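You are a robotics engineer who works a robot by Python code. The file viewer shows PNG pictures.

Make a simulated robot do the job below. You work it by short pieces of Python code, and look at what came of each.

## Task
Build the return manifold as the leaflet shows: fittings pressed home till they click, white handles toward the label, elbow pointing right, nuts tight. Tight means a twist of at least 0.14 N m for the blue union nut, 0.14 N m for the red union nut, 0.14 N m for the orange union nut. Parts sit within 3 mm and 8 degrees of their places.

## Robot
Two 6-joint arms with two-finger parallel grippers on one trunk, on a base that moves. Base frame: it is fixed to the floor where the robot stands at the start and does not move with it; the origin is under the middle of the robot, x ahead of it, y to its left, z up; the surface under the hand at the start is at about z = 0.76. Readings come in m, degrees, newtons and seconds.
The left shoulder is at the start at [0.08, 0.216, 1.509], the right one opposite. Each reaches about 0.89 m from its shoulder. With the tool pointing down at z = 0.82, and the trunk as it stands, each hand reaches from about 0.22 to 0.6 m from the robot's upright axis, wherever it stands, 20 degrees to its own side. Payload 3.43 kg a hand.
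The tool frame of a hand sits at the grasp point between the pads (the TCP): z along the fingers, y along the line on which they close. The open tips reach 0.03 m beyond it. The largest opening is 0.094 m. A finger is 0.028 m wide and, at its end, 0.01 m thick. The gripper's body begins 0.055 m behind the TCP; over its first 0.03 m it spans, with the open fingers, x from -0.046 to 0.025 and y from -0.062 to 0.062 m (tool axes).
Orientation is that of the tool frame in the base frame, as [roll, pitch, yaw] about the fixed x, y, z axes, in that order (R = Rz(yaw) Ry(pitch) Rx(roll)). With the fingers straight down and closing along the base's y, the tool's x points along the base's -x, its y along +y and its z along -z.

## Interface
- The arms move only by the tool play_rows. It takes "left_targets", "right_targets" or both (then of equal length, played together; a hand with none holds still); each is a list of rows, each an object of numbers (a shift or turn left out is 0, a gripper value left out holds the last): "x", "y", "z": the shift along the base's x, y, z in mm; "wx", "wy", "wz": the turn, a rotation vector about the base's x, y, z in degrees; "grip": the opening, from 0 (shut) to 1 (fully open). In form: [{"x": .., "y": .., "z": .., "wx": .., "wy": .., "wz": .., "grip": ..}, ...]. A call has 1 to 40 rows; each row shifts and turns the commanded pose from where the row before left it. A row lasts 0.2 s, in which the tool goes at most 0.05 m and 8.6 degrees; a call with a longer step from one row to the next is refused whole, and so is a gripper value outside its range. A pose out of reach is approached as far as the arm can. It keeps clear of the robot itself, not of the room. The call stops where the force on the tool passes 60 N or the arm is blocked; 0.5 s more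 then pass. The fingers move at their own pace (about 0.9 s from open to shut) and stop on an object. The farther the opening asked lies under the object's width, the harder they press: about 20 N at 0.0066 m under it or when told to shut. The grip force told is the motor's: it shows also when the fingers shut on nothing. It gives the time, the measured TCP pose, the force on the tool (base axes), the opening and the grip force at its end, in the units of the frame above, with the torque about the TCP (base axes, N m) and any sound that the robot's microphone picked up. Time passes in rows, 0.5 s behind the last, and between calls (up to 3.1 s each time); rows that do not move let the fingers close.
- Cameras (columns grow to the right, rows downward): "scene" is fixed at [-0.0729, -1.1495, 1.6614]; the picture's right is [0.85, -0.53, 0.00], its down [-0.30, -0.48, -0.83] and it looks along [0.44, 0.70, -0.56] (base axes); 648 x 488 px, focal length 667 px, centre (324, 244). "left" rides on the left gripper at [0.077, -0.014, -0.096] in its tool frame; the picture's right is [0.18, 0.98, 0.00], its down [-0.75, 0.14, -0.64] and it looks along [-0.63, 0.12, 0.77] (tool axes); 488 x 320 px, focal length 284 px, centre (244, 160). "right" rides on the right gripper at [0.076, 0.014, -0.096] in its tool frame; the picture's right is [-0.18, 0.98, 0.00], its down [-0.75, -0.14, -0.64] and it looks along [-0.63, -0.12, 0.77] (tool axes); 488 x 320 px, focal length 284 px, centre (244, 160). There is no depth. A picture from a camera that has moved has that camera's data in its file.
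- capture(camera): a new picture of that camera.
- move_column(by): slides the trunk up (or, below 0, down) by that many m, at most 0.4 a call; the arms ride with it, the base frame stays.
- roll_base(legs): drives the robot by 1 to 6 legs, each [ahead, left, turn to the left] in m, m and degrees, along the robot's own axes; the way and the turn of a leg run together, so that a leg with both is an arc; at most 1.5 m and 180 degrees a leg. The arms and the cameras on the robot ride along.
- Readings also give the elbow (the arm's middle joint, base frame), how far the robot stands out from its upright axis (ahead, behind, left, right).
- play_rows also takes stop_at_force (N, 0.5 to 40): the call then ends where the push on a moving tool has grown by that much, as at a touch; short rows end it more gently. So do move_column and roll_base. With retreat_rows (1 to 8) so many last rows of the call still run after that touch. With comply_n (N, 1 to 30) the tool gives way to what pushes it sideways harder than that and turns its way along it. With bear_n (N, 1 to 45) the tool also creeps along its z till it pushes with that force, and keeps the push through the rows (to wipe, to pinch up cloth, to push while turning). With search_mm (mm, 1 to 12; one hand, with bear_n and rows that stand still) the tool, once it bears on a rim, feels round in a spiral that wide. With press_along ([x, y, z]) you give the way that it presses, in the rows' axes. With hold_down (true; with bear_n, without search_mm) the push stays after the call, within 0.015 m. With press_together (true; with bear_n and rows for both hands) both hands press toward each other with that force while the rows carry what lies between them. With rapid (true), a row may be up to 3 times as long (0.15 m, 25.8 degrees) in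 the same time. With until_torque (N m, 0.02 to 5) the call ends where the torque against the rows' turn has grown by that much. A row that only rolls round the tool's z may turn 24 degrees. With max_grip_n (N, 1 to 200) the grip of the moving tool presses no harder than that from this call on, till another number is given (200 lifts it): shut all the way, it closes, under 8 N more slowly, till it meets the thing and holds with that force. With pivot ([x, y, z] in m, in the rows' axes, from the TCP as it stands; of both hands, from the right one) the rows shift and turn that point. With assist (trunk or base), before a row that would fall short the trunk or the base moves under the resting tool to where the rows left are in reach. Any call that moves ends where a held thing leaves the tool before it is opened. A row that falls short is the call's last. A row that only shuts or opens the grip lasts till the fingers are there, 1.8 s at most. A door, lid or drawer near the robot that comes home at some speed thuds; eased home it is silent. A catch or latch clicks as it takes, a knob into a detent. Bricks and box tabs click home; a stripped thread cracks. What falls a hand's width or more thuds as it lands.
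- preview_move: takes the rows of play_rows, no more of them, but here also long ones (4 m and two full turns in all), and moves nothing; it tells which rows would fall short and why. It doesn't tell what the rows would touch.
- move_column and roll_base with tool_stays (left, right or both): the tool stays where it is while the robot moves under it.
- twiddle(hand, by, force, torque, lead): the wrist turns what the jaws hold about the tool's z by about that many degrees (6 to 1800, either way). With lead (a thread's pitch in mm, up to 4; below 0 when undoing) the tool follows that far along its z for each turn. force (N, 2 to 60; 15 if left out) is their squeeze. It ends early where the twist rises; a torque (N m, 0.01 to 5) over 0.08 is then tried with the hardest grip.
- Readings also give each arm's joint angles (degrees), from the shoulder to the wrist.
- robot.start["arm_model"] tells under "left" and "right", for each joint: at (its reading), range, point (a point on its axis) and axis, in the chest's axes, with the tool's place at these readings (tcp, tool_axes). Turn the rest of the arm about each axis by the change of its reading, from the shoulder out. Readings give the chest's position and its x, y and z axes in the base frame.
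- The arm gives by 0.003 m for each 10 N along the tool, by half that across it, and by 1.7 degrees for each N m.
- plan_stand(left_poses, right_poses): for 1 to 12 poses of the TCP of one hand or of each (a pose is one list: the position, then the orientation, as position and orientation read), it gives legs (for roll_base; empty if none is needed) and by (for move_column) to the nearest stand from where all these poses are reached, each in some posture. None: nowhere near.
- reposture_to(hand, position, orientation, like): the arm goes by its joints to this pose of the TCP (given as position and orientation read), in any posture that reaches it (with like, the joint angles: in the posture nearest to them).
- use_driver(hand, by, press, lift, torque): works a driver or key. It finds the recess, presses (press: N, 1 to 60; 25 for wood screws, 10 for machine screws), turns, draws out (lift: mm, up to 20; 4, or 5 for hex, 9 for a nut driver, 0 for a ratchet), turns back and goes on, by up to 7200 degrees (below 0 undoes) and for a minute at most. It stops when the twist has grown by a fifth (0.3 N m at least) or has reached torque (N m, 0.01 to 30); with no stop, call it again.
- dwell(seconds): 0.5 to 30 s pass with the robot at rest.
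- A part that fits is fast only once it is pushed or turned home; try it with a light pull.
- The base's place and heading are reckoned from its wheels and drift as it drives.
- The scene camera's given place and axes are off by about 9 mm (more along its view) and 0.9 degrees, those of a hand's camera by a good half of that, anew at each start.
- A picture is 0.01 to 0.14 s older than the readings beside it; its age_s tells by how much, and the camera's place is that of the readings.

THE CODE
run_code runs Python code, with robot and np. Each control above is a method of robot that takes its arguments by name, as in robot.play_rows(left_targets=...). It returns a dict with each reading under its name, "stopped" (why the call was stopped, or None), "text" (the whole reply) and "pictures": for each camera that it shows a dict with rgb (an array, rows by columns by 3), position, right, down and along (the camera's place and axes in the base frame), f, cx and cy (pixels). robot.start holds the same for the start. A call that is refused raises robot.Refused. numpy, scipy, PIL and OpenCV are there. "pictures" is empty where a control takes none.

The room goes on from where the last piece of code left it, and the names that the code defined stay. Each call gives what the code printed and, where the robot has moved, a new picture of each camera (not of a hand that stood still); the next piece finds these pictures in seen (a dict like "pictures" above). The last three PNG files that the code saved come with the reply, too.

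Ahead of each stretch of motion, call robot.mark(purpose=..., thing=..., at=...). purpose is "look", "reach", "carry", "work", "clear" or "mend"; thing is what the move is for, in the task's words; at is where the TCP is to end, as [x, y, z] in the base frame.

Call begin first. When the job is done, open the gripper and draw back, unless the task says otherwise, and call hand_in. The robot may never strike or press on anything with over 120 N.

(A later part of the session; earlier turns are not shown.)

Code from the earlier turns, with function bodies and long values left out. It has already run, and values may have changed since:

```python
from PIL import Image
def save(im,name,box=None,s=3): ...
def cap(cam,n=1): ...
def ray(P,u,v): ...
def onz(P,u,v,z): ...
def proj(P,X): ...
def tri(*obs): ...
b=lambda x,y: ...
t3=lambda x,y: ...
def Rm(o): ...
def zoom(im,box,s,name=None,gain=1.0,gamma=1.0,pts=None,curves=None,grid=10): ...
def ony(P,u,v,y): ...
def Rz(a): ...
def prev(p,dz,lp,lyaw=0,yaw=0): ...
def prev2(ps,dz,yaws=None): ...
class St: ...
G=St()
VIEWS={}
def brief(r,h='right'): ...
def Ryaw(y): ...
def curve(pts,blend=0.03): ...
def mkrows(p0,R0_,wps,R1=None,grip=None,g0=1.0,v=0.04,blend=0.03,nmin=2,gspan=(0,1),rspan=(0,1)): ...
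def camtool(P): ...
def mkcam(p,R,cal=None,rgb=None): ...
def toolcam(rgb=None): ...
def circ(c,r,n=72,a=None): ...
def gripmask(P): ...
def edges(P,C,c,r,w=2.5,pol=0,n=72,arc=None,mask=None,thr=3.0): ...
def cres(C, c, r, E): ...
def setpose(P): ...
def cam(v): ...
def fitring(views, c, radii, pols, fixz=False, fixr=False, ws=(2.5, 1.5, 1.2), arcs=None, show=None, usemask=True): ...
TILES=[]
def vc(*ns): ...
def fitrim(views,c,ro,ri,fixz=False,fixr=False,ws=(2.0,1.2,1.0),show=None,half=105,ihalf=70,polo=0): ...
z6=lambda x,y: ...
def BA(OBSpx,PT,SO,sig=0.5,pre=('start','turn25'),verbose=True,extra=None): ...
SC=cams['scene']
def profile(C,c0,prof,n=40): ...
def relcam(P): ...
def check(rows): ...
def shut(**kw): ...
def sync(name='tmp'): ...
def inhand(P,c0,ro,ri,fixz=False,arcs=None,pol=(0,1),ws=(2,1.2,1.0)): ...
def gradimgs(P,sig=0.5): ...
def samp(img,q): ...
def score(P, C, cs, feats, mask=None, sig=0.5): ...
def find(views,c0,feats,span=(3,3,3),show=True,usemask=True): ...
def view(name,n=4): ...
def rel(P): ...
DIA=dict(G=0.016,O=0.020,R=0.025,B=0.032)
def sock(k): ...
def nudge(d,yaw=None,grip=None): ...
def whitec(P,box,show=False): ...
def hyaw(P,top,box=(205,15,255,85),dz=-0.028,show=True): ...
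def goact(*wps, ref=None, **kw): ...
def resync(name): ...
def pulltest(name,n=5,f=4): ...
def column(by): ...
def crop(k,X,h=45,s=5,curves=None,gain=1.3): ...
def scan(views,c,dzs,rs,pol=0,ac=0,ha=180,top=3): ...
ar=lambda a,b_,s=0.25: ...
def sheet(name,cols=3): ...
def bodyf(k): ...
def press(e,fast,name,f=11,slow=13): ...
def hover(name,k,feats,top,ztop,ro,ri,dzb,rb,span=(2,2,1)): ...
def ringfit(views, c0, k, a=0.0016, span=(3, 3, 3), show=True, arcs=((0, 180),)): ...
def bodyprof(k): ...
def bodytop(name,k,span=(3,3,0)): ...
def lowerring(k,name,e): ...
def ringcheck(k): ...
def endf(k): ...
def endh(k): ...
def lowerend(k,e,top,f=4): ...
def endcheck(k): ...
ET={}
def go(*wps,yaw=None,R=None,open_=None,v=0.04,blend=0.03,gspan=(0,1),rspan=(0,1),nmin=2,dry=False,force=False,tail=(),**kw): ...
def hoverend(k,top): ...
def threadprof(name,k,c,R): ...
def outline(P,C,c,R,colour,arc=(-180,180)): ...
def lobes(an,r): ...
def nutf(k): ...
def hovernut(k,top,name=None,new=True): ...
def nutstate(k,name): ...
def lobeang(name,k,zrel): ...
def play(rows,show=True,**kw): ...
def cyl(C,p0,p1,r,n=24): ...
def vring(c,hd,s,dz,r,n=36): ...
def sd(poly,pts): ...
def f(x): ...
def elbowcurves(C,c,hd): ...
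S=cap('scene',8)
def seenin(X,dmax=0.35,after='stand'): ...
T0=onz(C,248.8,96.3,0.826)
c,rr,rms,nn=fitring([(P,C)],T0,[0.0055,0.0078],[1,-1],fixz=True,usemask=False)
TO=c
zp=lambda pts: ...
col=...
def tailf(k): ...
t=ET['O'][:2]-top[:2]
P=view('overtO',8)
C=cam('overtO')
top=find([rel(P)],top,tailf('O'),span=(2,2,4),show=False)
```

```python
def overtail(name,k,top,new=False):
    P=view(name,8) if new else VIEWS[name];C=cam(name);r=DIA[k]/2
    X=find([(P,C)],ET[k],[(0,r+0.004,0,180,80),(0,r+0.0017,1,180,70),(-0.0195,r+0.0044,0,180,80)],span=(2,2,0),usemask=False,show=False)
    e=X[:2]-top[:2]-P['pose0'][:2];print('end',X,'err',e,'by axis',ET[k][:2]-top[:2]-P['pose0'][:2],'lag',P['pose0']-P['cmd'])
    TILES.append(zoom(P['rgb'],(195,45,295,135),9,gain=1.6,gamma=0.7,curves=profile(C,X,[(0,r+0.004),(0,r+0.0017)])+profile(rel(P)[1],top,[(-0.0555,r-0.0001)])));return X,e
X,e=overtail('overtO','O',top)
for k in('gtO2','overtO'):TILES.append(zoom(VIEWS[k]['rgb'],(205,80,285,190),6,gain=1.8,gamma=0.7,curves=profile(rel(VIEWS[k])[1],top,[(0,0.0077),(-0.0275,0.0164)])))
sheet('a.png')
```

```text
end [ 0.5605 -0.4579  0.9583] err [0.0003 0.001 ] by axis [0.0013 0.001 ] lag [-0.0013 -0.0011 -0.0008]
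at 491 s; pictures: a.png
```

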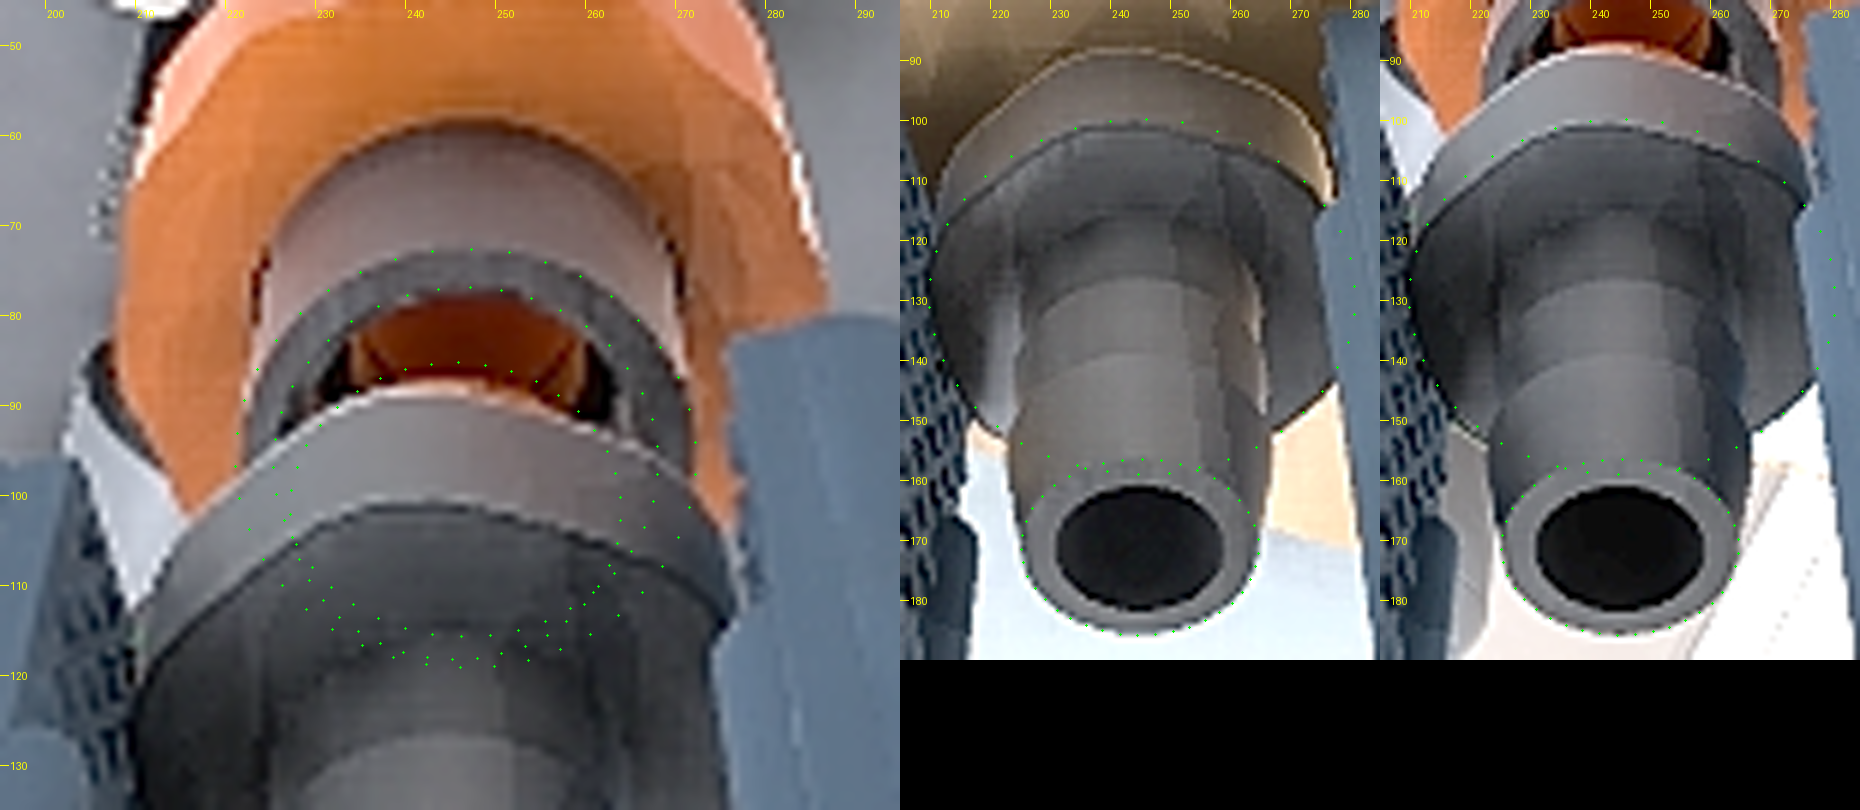

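```python
def presstail(k,e,gap,top,name):
    n=int(round((gap+8)/2));rows=[dict(x=float(e[0]*1000),y=float(e[1]*1000),z=-2.0)]+[dict(z=-2.0)]*(n-1)+[dict(z=-1.0)]*19
    r=play(rows,stop_at_force=12,show=False);P=resync(name)
    t=find([rel(P)],top,tailf(k),span=(2,2,4),show=False)
    print('press:',r['stopped'] and r['stopped'][:18],'of',len(rows),'heard',r.get('heard'),P['pose0'],r['right_force'],r['right_opening'],'rel',t,'top over end',round((t[2]+P['pose0'][2]-ET[k][2])*1000,1))
    TILES.append(zoom(P['rgb'],(190,45,300,200),6,gain=1.6,gamma=0.7));return r,t
robot.mark(purpose='work',thing='hose tail for the orange union',at=[0.561,-0.458,0.987])
r,t=presstail('O',[0.0006,0.0008],4.3,top,'intO')
if r.get('heard') and 'snap' in r['heard'] and r['stopped']:
    ok=pulltest('pulltO',n=6,f=4);TILES.append(zoom(VIEWS['pulltO']['rgb'],(190,45,300,200),6,gain=1.6,gamma=0.7))
sheet('a.png')
```

```text
press: stopped in row 20  of 25 heard snap [ 0.5616 -0.4568  0.9876] [-0.3, 0.7, 2.9] 0.033 rel [ 0.001  -0.0008  0.0126] top over end 41.8
pull: stopped in row 4 (ri rose 0.0 [0.3, -0.5, -0.9] None HOLDS
at 496 s; pictures: scene, right, a.png
```

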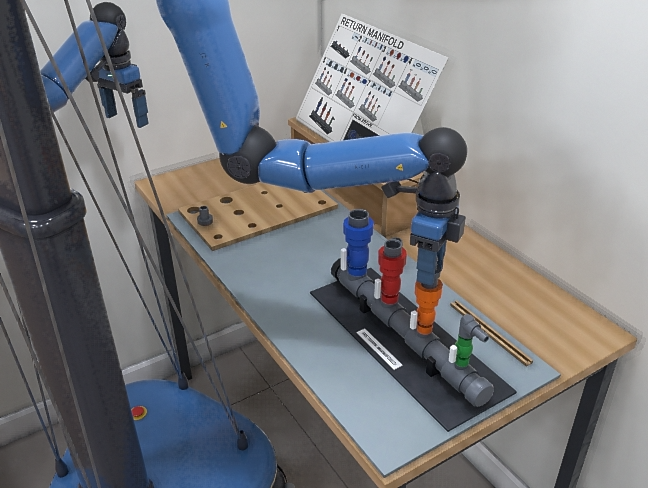

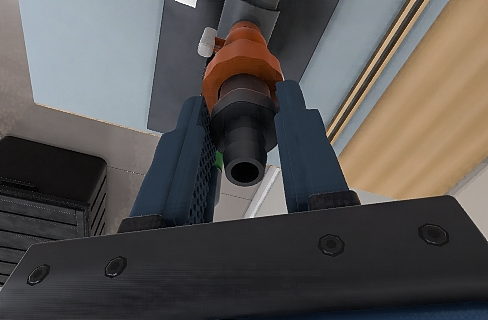

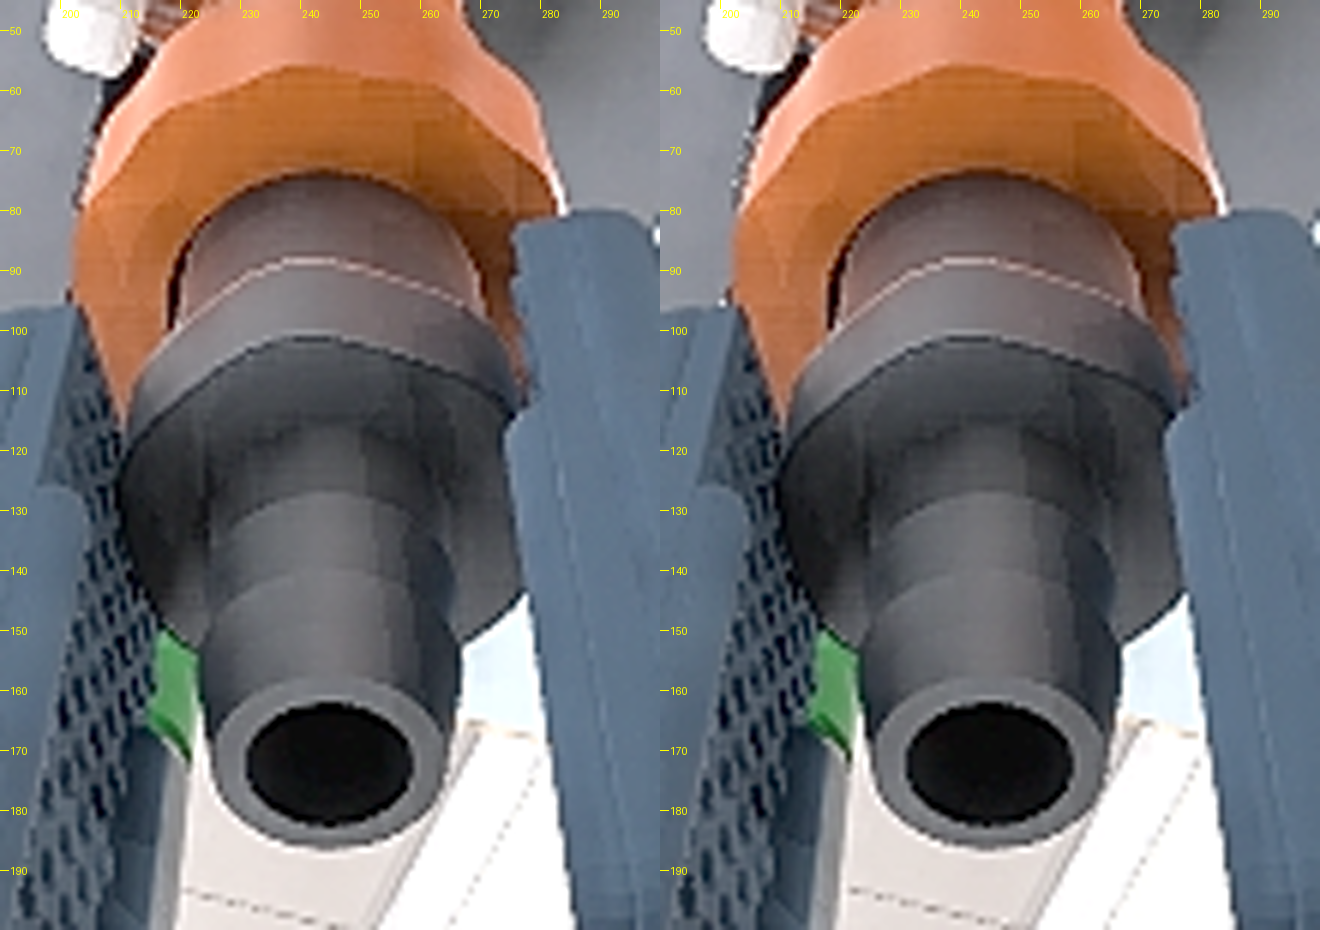

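```python
TR=np.array([0.4017,0.176,0.826])
def hexr(c,dz,r,ph=0,amp=0.0005,n=60):
    a=np.linspace(0,2*np.pi,n,endpoint=False);q=r+amp*np.cos(6*(a-np.radians(ph)));return c+np.stack([q*np.cos(a),q*np.sin(a),dz+0*a],1)
for k in('hovtO','gtO'):
    C=cam(k);TILES.append(zoom(VIEWS[k]['rgb'],(260,0,370,50),8,gain=1.8,gamma=0.7,curves=[proj(C,hexr(TR,-0.0275,0.0189)),proj(C,hexr(TR,-0.0395,0.0189))]))
sheet('a.png')
G.p[2]=VIEWS['pulltO']['pose0'][2]
rows=go([G.p[0],G.p[1],1.044],[0.62,-0.40,1.04],[0.63,-0.15,1.02],[0.55,0.07,0.98],[TR[0],TR[1],0.92],[TR[0],TR[1],0.8135],yaw=-60,v=0.045,blend=0.02,tail=(8,4,2),dry=True)
print(np.round([[r[k] for k in('x','y','z','wz')] for r in rows[:5]],1))
```

```text
26 rows None
[[ 0.   0.  11.2 -0. ]
 [ 0.1  0.1 27.1 -0. ]
 [23.5 22.8 16.5 -0. ]
 [29.5 31.1 -2.2 -0. ]
 [ 7.2 41.8 -3.3 -0. ]]
at 496 s; pictures: scene, a.png
```

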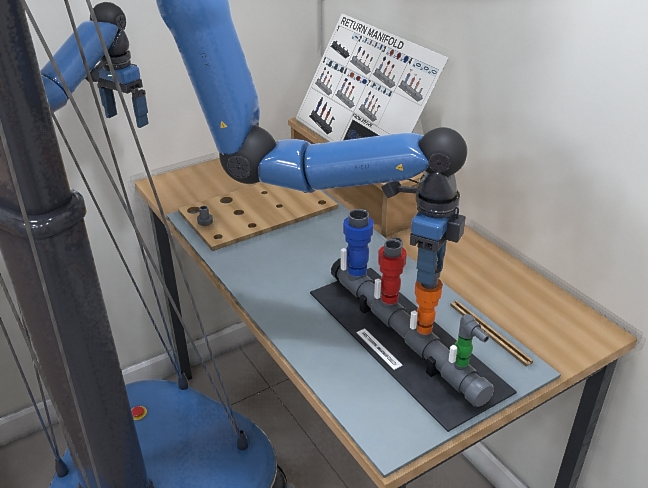

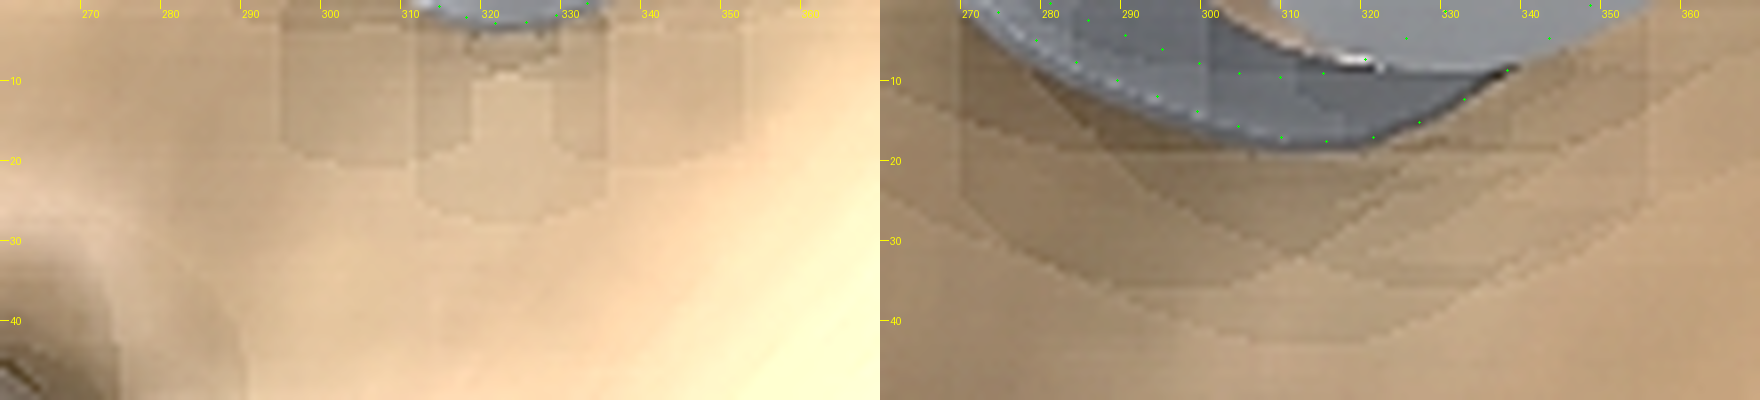

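```python
TR=np.array([0.4017,0.1755,0.826])
robot.mark(purpose='clear',thing='hose tail for the orange union',at=[0.561,-0.458,1.044])
play([dict(grip=0.057/0.094)],show=False);view('reltO')
up=[dict(z=12.0),dict(z=22.0),dict(z=14.0)];p0=G.p.copy();G.p=G.p+[0,0,0.048]
rows=up+go([G.p[0]+0.003,G.p[1]+0.003,1.044],[0.62,-0.40,1.04],[0.63,-0.15,1.02],[0.55,0.07,0.98],[TR[0],TR[1],0.92],[TR[0],TR[1],0.8135],yaw=-60,v=0.045,blend=0.025,tail=(8,4,2),dry=True);G.p=p0
t=check(rows);print(t);assert t is None
robot.mark(purpose='reach',thing='hose tail for the red union',at=[0.4017,0.1755,0.8135])
play(rows)
P=view('gtR',6);c,rr,rms,nn=fitring([rel(P)],TR-P['pose0'],[0.008,0.0102],[1,0],fixz=True,usemask=False);print(c,rr,rms)
top=find([rel(P)],TR-P['pose0'],tailf('R'),span=(3,3,0));print('rel',top,'pose',P['pose0'],'abs',top+P['pose0'])
crop('gtR',TR+[0,0,-0.015],h=65,s=6,curves=lambda C:[proj(C,hexr(top+P['pose0'],-0.0275,0.0189))]);sheet('a.png')
```

```text
25 rows None
None
stopped=None | clock=503.1 | position=[0.4015, 0.1751, 0.8138] | orientation=[-179.8, 0.0, 119.6] | force=[1.1, 0.1, 0.9] | ft_torque=[-0.05, -0.03, -0.03] | opening=0.057 | grip_force=0.0 | joint angles=[-46.8, 3.9, 0.0, 69.5, 0.1, -73.5, 131.9] | right joints allow a turn about the tool's z of=[40.0, -300.0] | chest position=[0.1274, -0.0012, 1.5048]
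   cmd [0.4017 0.1755 0.8135]
[ 0.0002 -0.0006  0.0117] [0.008  0.0102] 0.1
rel [ 0.0003 -0.0006  0.0117] pose [0.4019 0.1759 0.8143] abs [0.4022 0.1753 0.826 ]
at 503 s; pictures: scene, right, a.png
```

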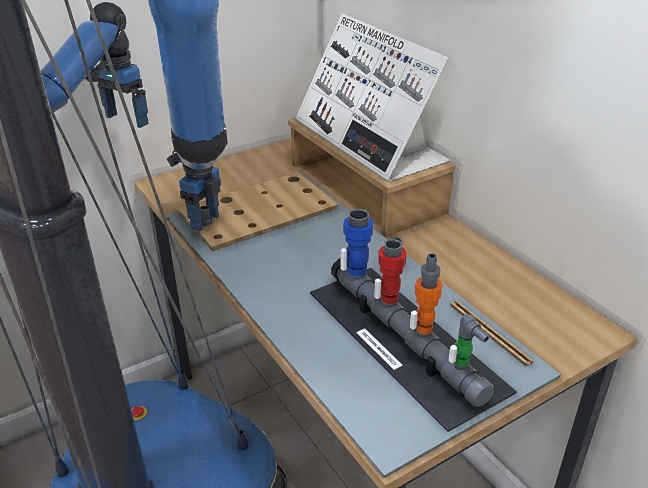

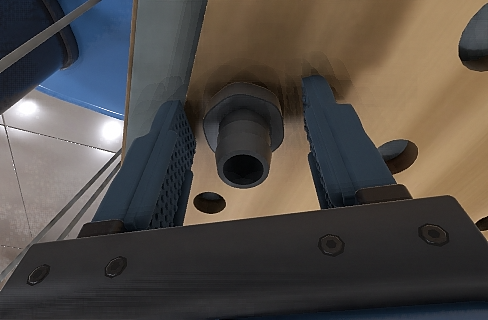

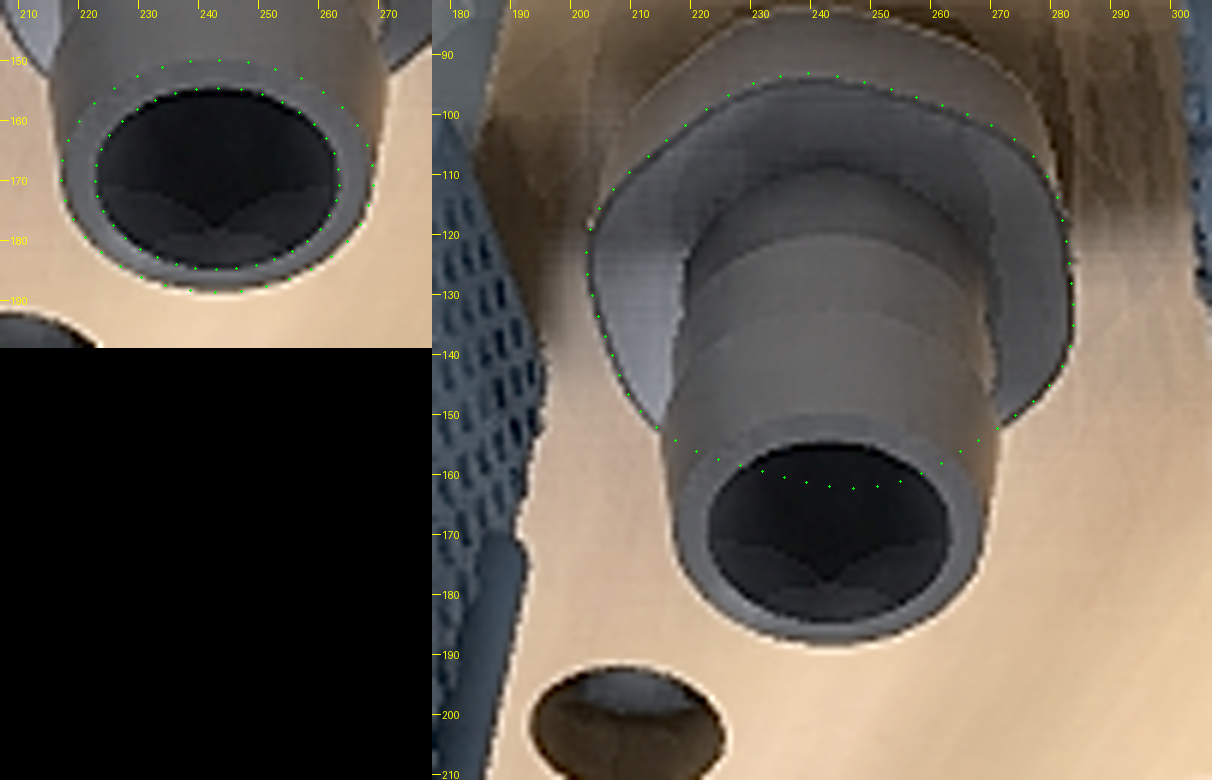

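```python
play([dict(grip=0.0)])
if G.last['right_grip_force']<15: shut()
P=view('gtR2');top=find([rel(P)],top,tailf('R'),span=(2,2,1.6),show=False);print('rel',top,'pose',P['pose0'],'abs',top+P['pose0'])
robot.mark(purpose='carry',thing='hose tail for the red union',at=[0.561,-0.353,0.992])
t=ET['R'][:2]-top[:2]
go([G.p[0],G.p[1],0.875],[0.55,0.07,0.98],[0.63,-0.15,1.025],[0.62,-0.30,1.028],[t[0],t[1],1.031],[t[0],t[1],1.011],v=0.036,blend=0.025,tail=(3,2,1))
P=view('overtR',8);top=find([rel(P)],top,tailf('R'),span=(2,2,4),show=False);print('rel',top,'pose',P['pose0'],'gap',top[2]+P['pose0'][2]-0.0555-ET['R'][2])
X,e=overtail('overtR','R',top)
for k in('gtR2','overtR'):TILES.append(zoom(VIEWS[k]['rgb'],(200,75,290,195),5,gain=1.8,gamma=0.7,curves=[proj(rel(VIEWS[k])[1],hexr(top,-0.0275,0.0189))]))
sheet('a.png')
```

```text
stopped=None | clock=504.3 | position=[0.4019, 0.1755, 0.814] | orientation=[-179.8, 0.0, 119.6] | force=[-0.5, 0.3, 0.7] | mean force=[-0.05, 0.16, -0.03] | ft_torque=[0.03, 0.0, 0.0] | opening=0.0382 | grip_force=20.4 | joint angles=[-46.7, 4.0, 0.0, 69.4, 0.1, -73.5, 131.8] | right joints allow a turn about the tool's z of=[40.0, -300.0] | chest position=[0.1276, -0.0011, 1.5048]
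   cmd [0.4017 0.1755 0.8135]
rel [ 0.0006 -0.0002  0.0122] pose [0.4023 0.1763 0.8145] abs [0.4029 0.1761 0.8267]
stopped=stopped in row 18 (right hand): the held thing left the tool; the commanded pose is now the measured one | clock=508.2 | position=[0.626, -0.1798, 1.0244] | orientation=[-179.8, 0.1, 119.7] | force=[-0.1, -0.2, -1.7] | ft_torque=[-0.03, 0.0, 0.0] | opening=0.0002 | grip_force=15.4 | joint angles=[27.9, -1.0, 0.0, 114.0, -0.1, -113.1, 57.2] | right joints allow a turn about the tool's z of=[110.0, -230.0] | chest position=[0.1263, 0.0001, 1.5029] | heard=thud | stopped in row 18 (right hand)=the held thing left the tool; the commanded pose is now the measured one
   cmd [ 0.5607 -0.3526  1.011 ]
stopped=stopped in row 18 (right hand): the held thing left the tool; the commanded pose is now the measured one | clock=508.2 | position=[0.626, -0.1798, 1.0244] | orientation=[-179.8, 0.1, 119.7] | force=[-0.1, -0.2, -1.7] | ft_torque=[-0.03, 0.0, 0.0] | opening=0.0002 | grip_force=15.4 | joint angles=[27.9, -1.0, 0.0, 114.0, -0.1, -113.1, 57.2] | right joints allow a turn about the tool's z of=[110.0, -230.0] | chest position=[0.1263, 0.0001, 1.5029] | heard=thud | stopped in row 18 (right hand)=the held thing left the tool; the commanded pose is now the measured one
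Traceback (most recent call last):
  File "code150", line 6, in <module>
    go([G.p[0],G.p[1],0.875],[0.55,0.07,0.98],[0.63,-0.15,1.025],[0.62,-0.30,1.028],[t[0],t[1],1.031],[t[0],t[1],1.011],v=0.036,blend=0.025,tail=(3,2,1))
    ~~^^^^^^^^^^^^^^^^^^^^^^^^^^^^^^^^^^^^^^^^^^^^^^^^^^^^^^^^^^^^^^^^^^^^^^^^^^^^^^^^^^^^^^^^^^^^^^^^^^^^^^^^^^^^^^^^^^^^^^^^^^^^^^^^^^^^^^^^^^^^^^^^^^^
  File "code85", line 9, in go
    return play(rows,**kw)
  File "code104", line 10, in play
    sync();brief(r);raise RuntimeError('move cut short')
                    ^^^^^^^^^^^^^^^^^^^^^^^^^^^^^^^^^^^^
RuntimeError: move cut short
at 508 s; pictures: scene, right
```

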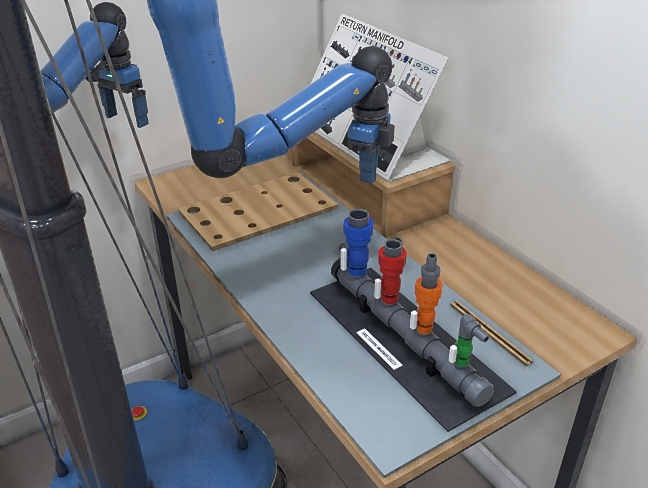

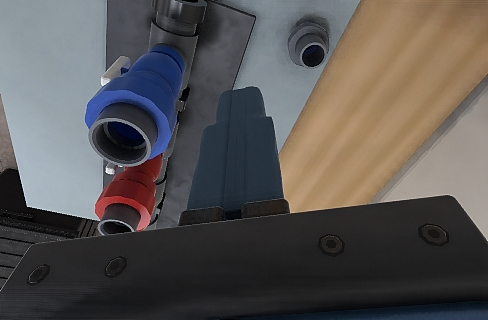

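```python
S2=cap('scene',10);Image.fromarray(S2['rgb']).resize((1620,1220),Image.BICUBIC).save('a.png')
L=cap('left',4);Image.fromarray(L['rgb']).resize((976,640),Image.BICUBIC).save('b.png')
P=view('lostR',6);Image.fromarray(P['rgb']).resize((1220,800),Image.BICUBIC).save('c.png')
print(G.last['text'])
```

```text
clock: 508.2
left_position: [0.3068, 0.3521, 1.0353]
left_orientation: [-179.9, 0.1, -155.2]
left_force: [0.8, -0.3, -0.1]
left_ft_torque: [0.0, -0.01, -0.01]
left_opening: 0.0941
left_grip_force: 0.1
left_joint angles: [7.1, -17.5, 0.0, 131.3, 0.1, -113.7, -7.1]
left_elbow: [0.0461, 0.1896, 1.1451]
right_position: [0.626, -0.1798, 1.0244]
right_orientation: [-179.8, 0.1, 119.7]
right_force: [-0.1, -0.2, -1.7]
right_ft_torque: [-0.03, 0.0, 0.0]
right_opening: 0.0002
right_grip_force: 15.4
right_joint angles: [27.9, -1.0, 0.0, 114.0, -0.1, -113.1, 57.2]
right_elbow: [0.3197, -0.1633, 1.1402]
right joints allow a turn about the tool's z of: [110.0, -230.0]
trunk travel left (down, up): [-0.835, 0.005]
robot x, y, heading: [0.1238, 0.0016, 24.5]
stands out: [0.431, 0.407, 0.352, 0.424]
chest position: [0.1263, 0.0001, 1.5029]
chest axes: [[0.9075, 0.4202, -0.0004], [-0.4202, 0.9075, -0.0007], [0.0001, 0.0008, 1.0]]
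heard: thud
stopped in row 18 (right hand): the held thing left the tool; the commanded pose is now the measured one
at 508 s; pictures: a.png, b.png, c.png
```

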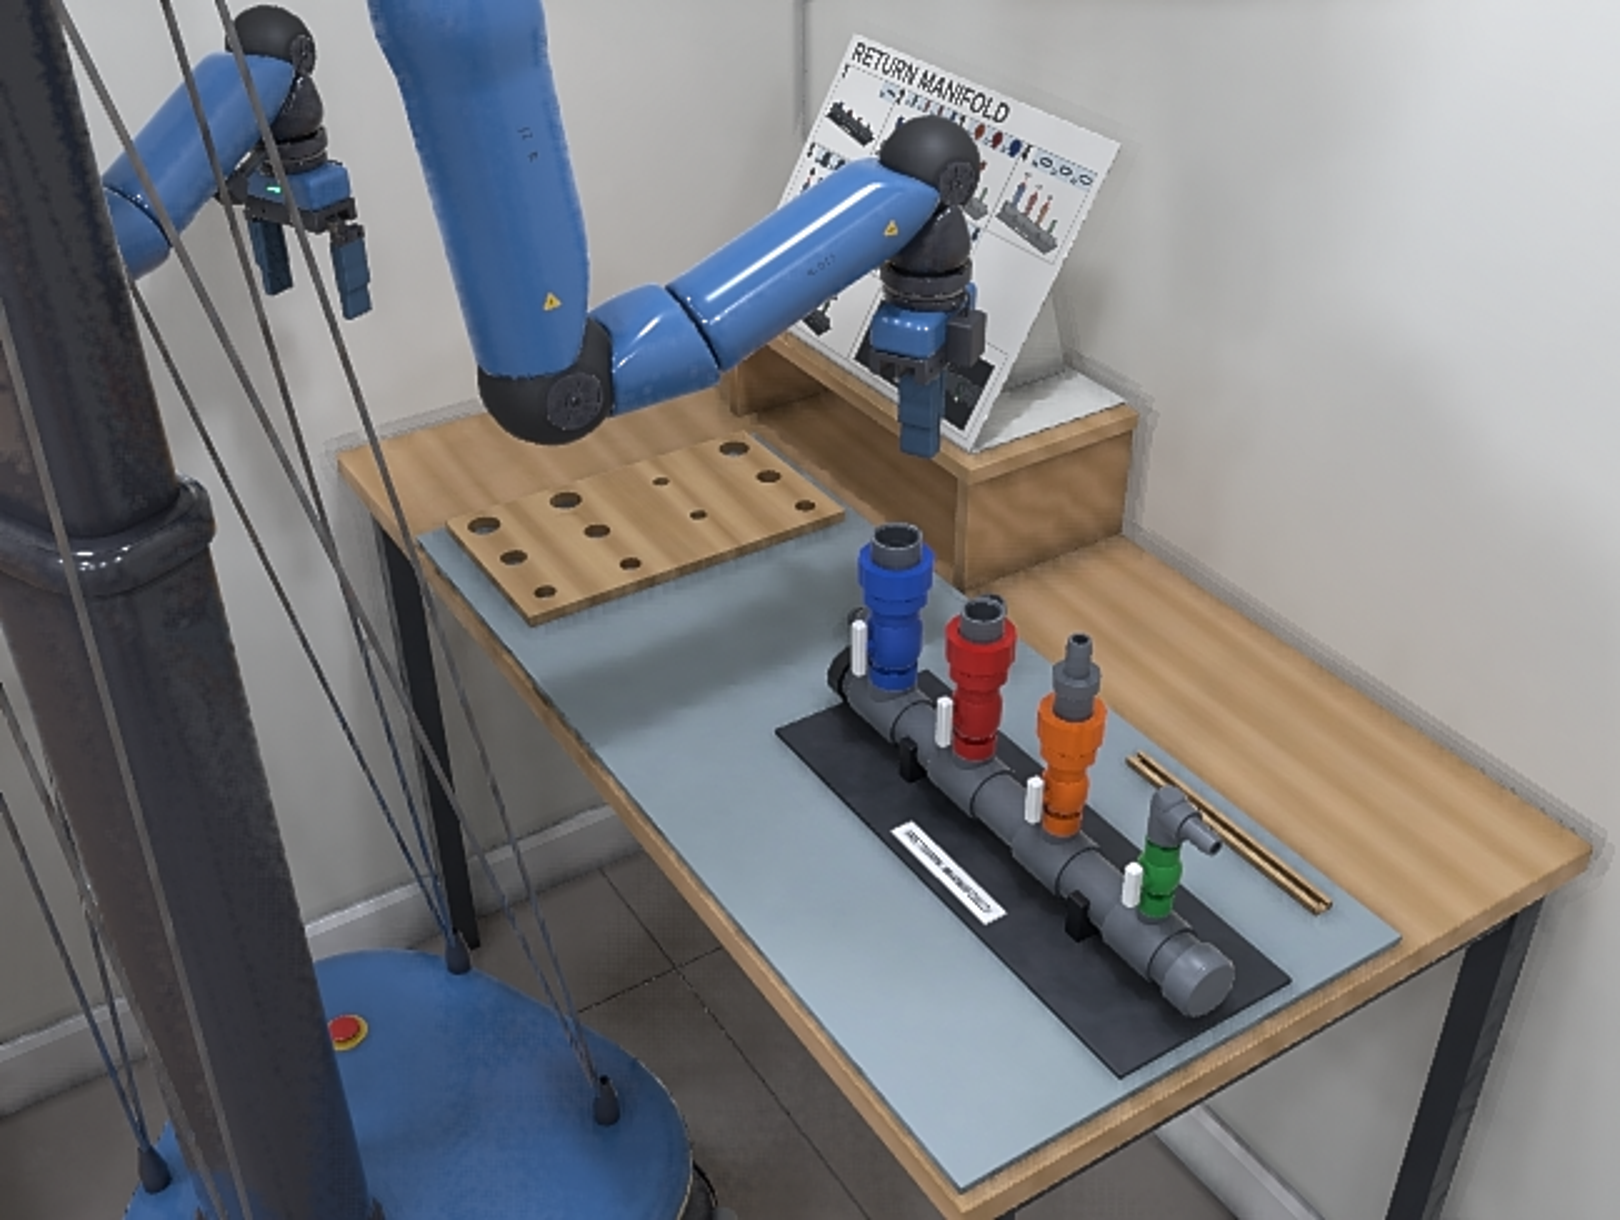

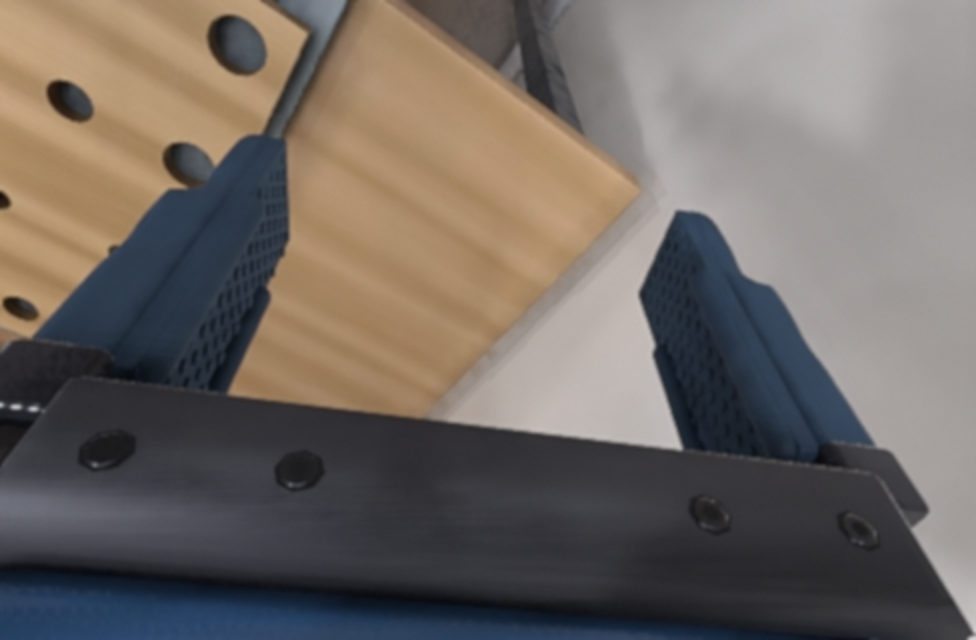

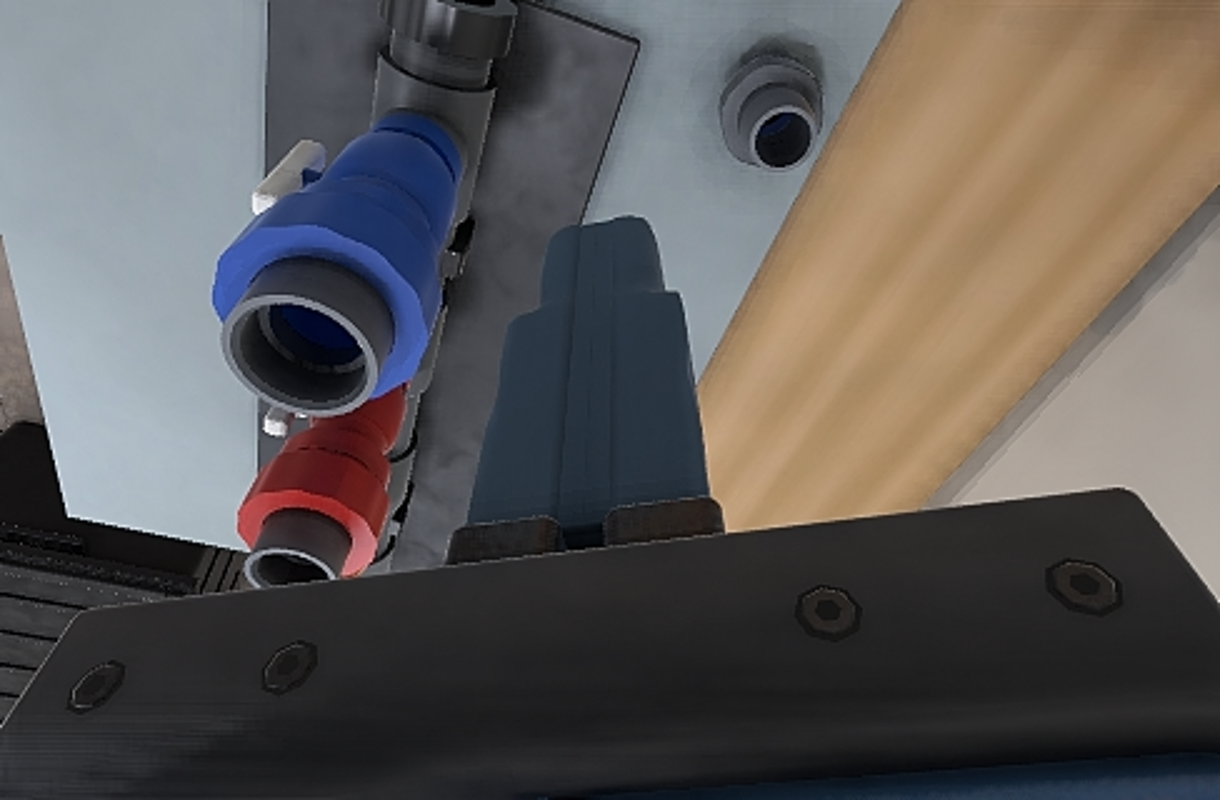

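```python
S2=cap('scene',16)
TILES.append(zoom(S['rgb'],(325,225,385,280),14,gain=1.5,gamma=0.8));TILES.append(zoom(S2['rgb'],(325,225,385,280),14,gain=1.5,gamma=0.8));sheet('a.png')
for z in(0.7705,0.785,0.79,0.80,0.826):print(z,onz(SC,343,246,z))
a=S['rgb'].astype(float);b=S2['rgb'].astype(float);b*=np.median(a/(b+1));Image.fromarray(np.clip(np.abs(a-b)*4,0,255).astype(np.uint8)).resize((1296,976)).save('b.png')
```

```text
0.7705 [ 0.6374 -0.0757  0.7705]
0.785 [ 0.6257 -0.0931  0.785 ]
0.79 [ 0.6216 -0.0991  0.79  ]
0.8 [ 0.6136 -0.1112  0.8   ]
0.826 [ 0.5926 -0.1425  0.826 ]
at 508 s; pictures: a.png, b.png
```

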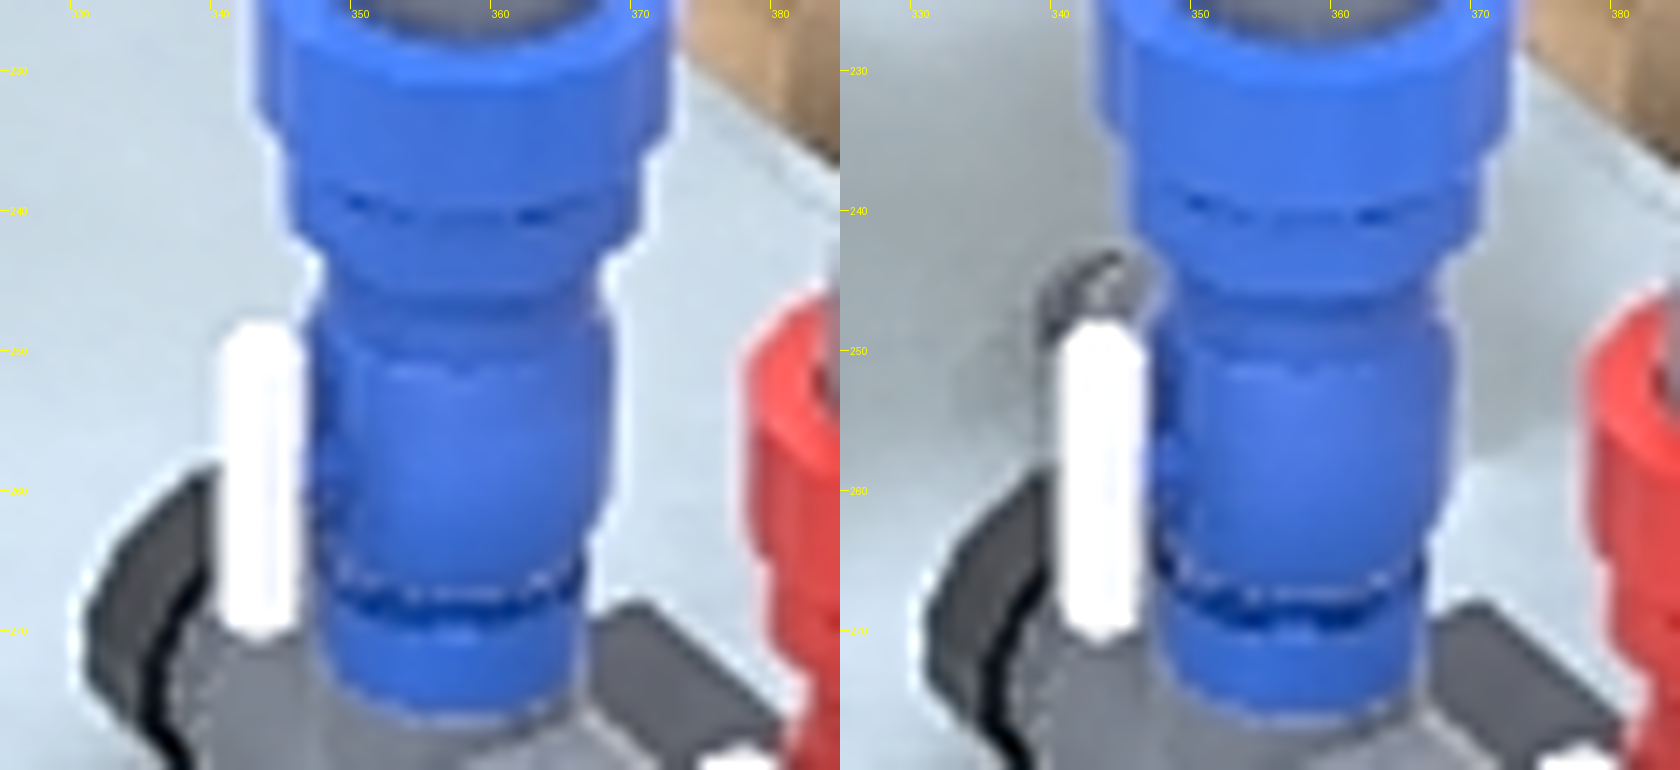

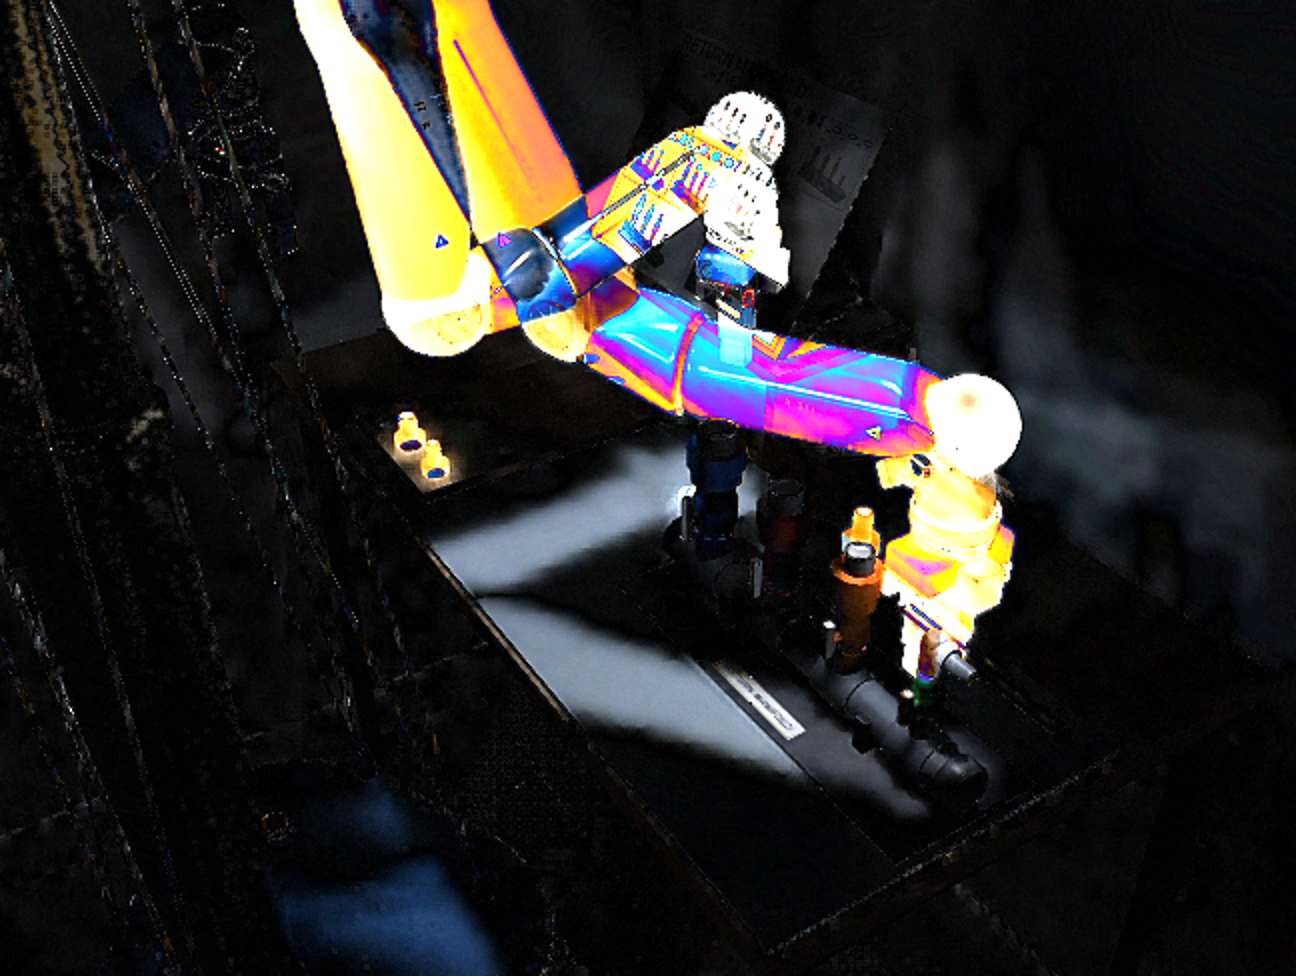

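```python
robot.mark(purpose='mend',thing='hose tail for the red union',at=[0.625,-0.105,0.91])
sync()
go([0.626,-0.125,0.98],[0.625,-0.105,0.91],yaw=-60,open_=0.07,v=0.035)
P=view('lookR',8);crop('lookR',np.array([0.62,-0.11,0.79]),h=60,s=8);sheet('a.png')
```

```text
stopped=None | clock=510.1 | position=[0.6265, -0.1059, 0.9098] | orientation=[-179.9, -0.1, 119.6] | force=[-0.5, -0.3, -1.1] | ft_torque=[-0.02, 0.05, -0.01] | opening=0.0697 | grip_force=0.1 | joint angles=[15.4, -2.2, 0.0, 94.3, 0.1, -92.1, 69.7] | right joints allow a turn about the tool's z of=[100.0, -240.0] | chest position=[0.1263, -0.0, 1.5023]
   cmd [ 0.625 -0.105  0.91 ]
at 510 s; pictures: scene, right, a.png
```

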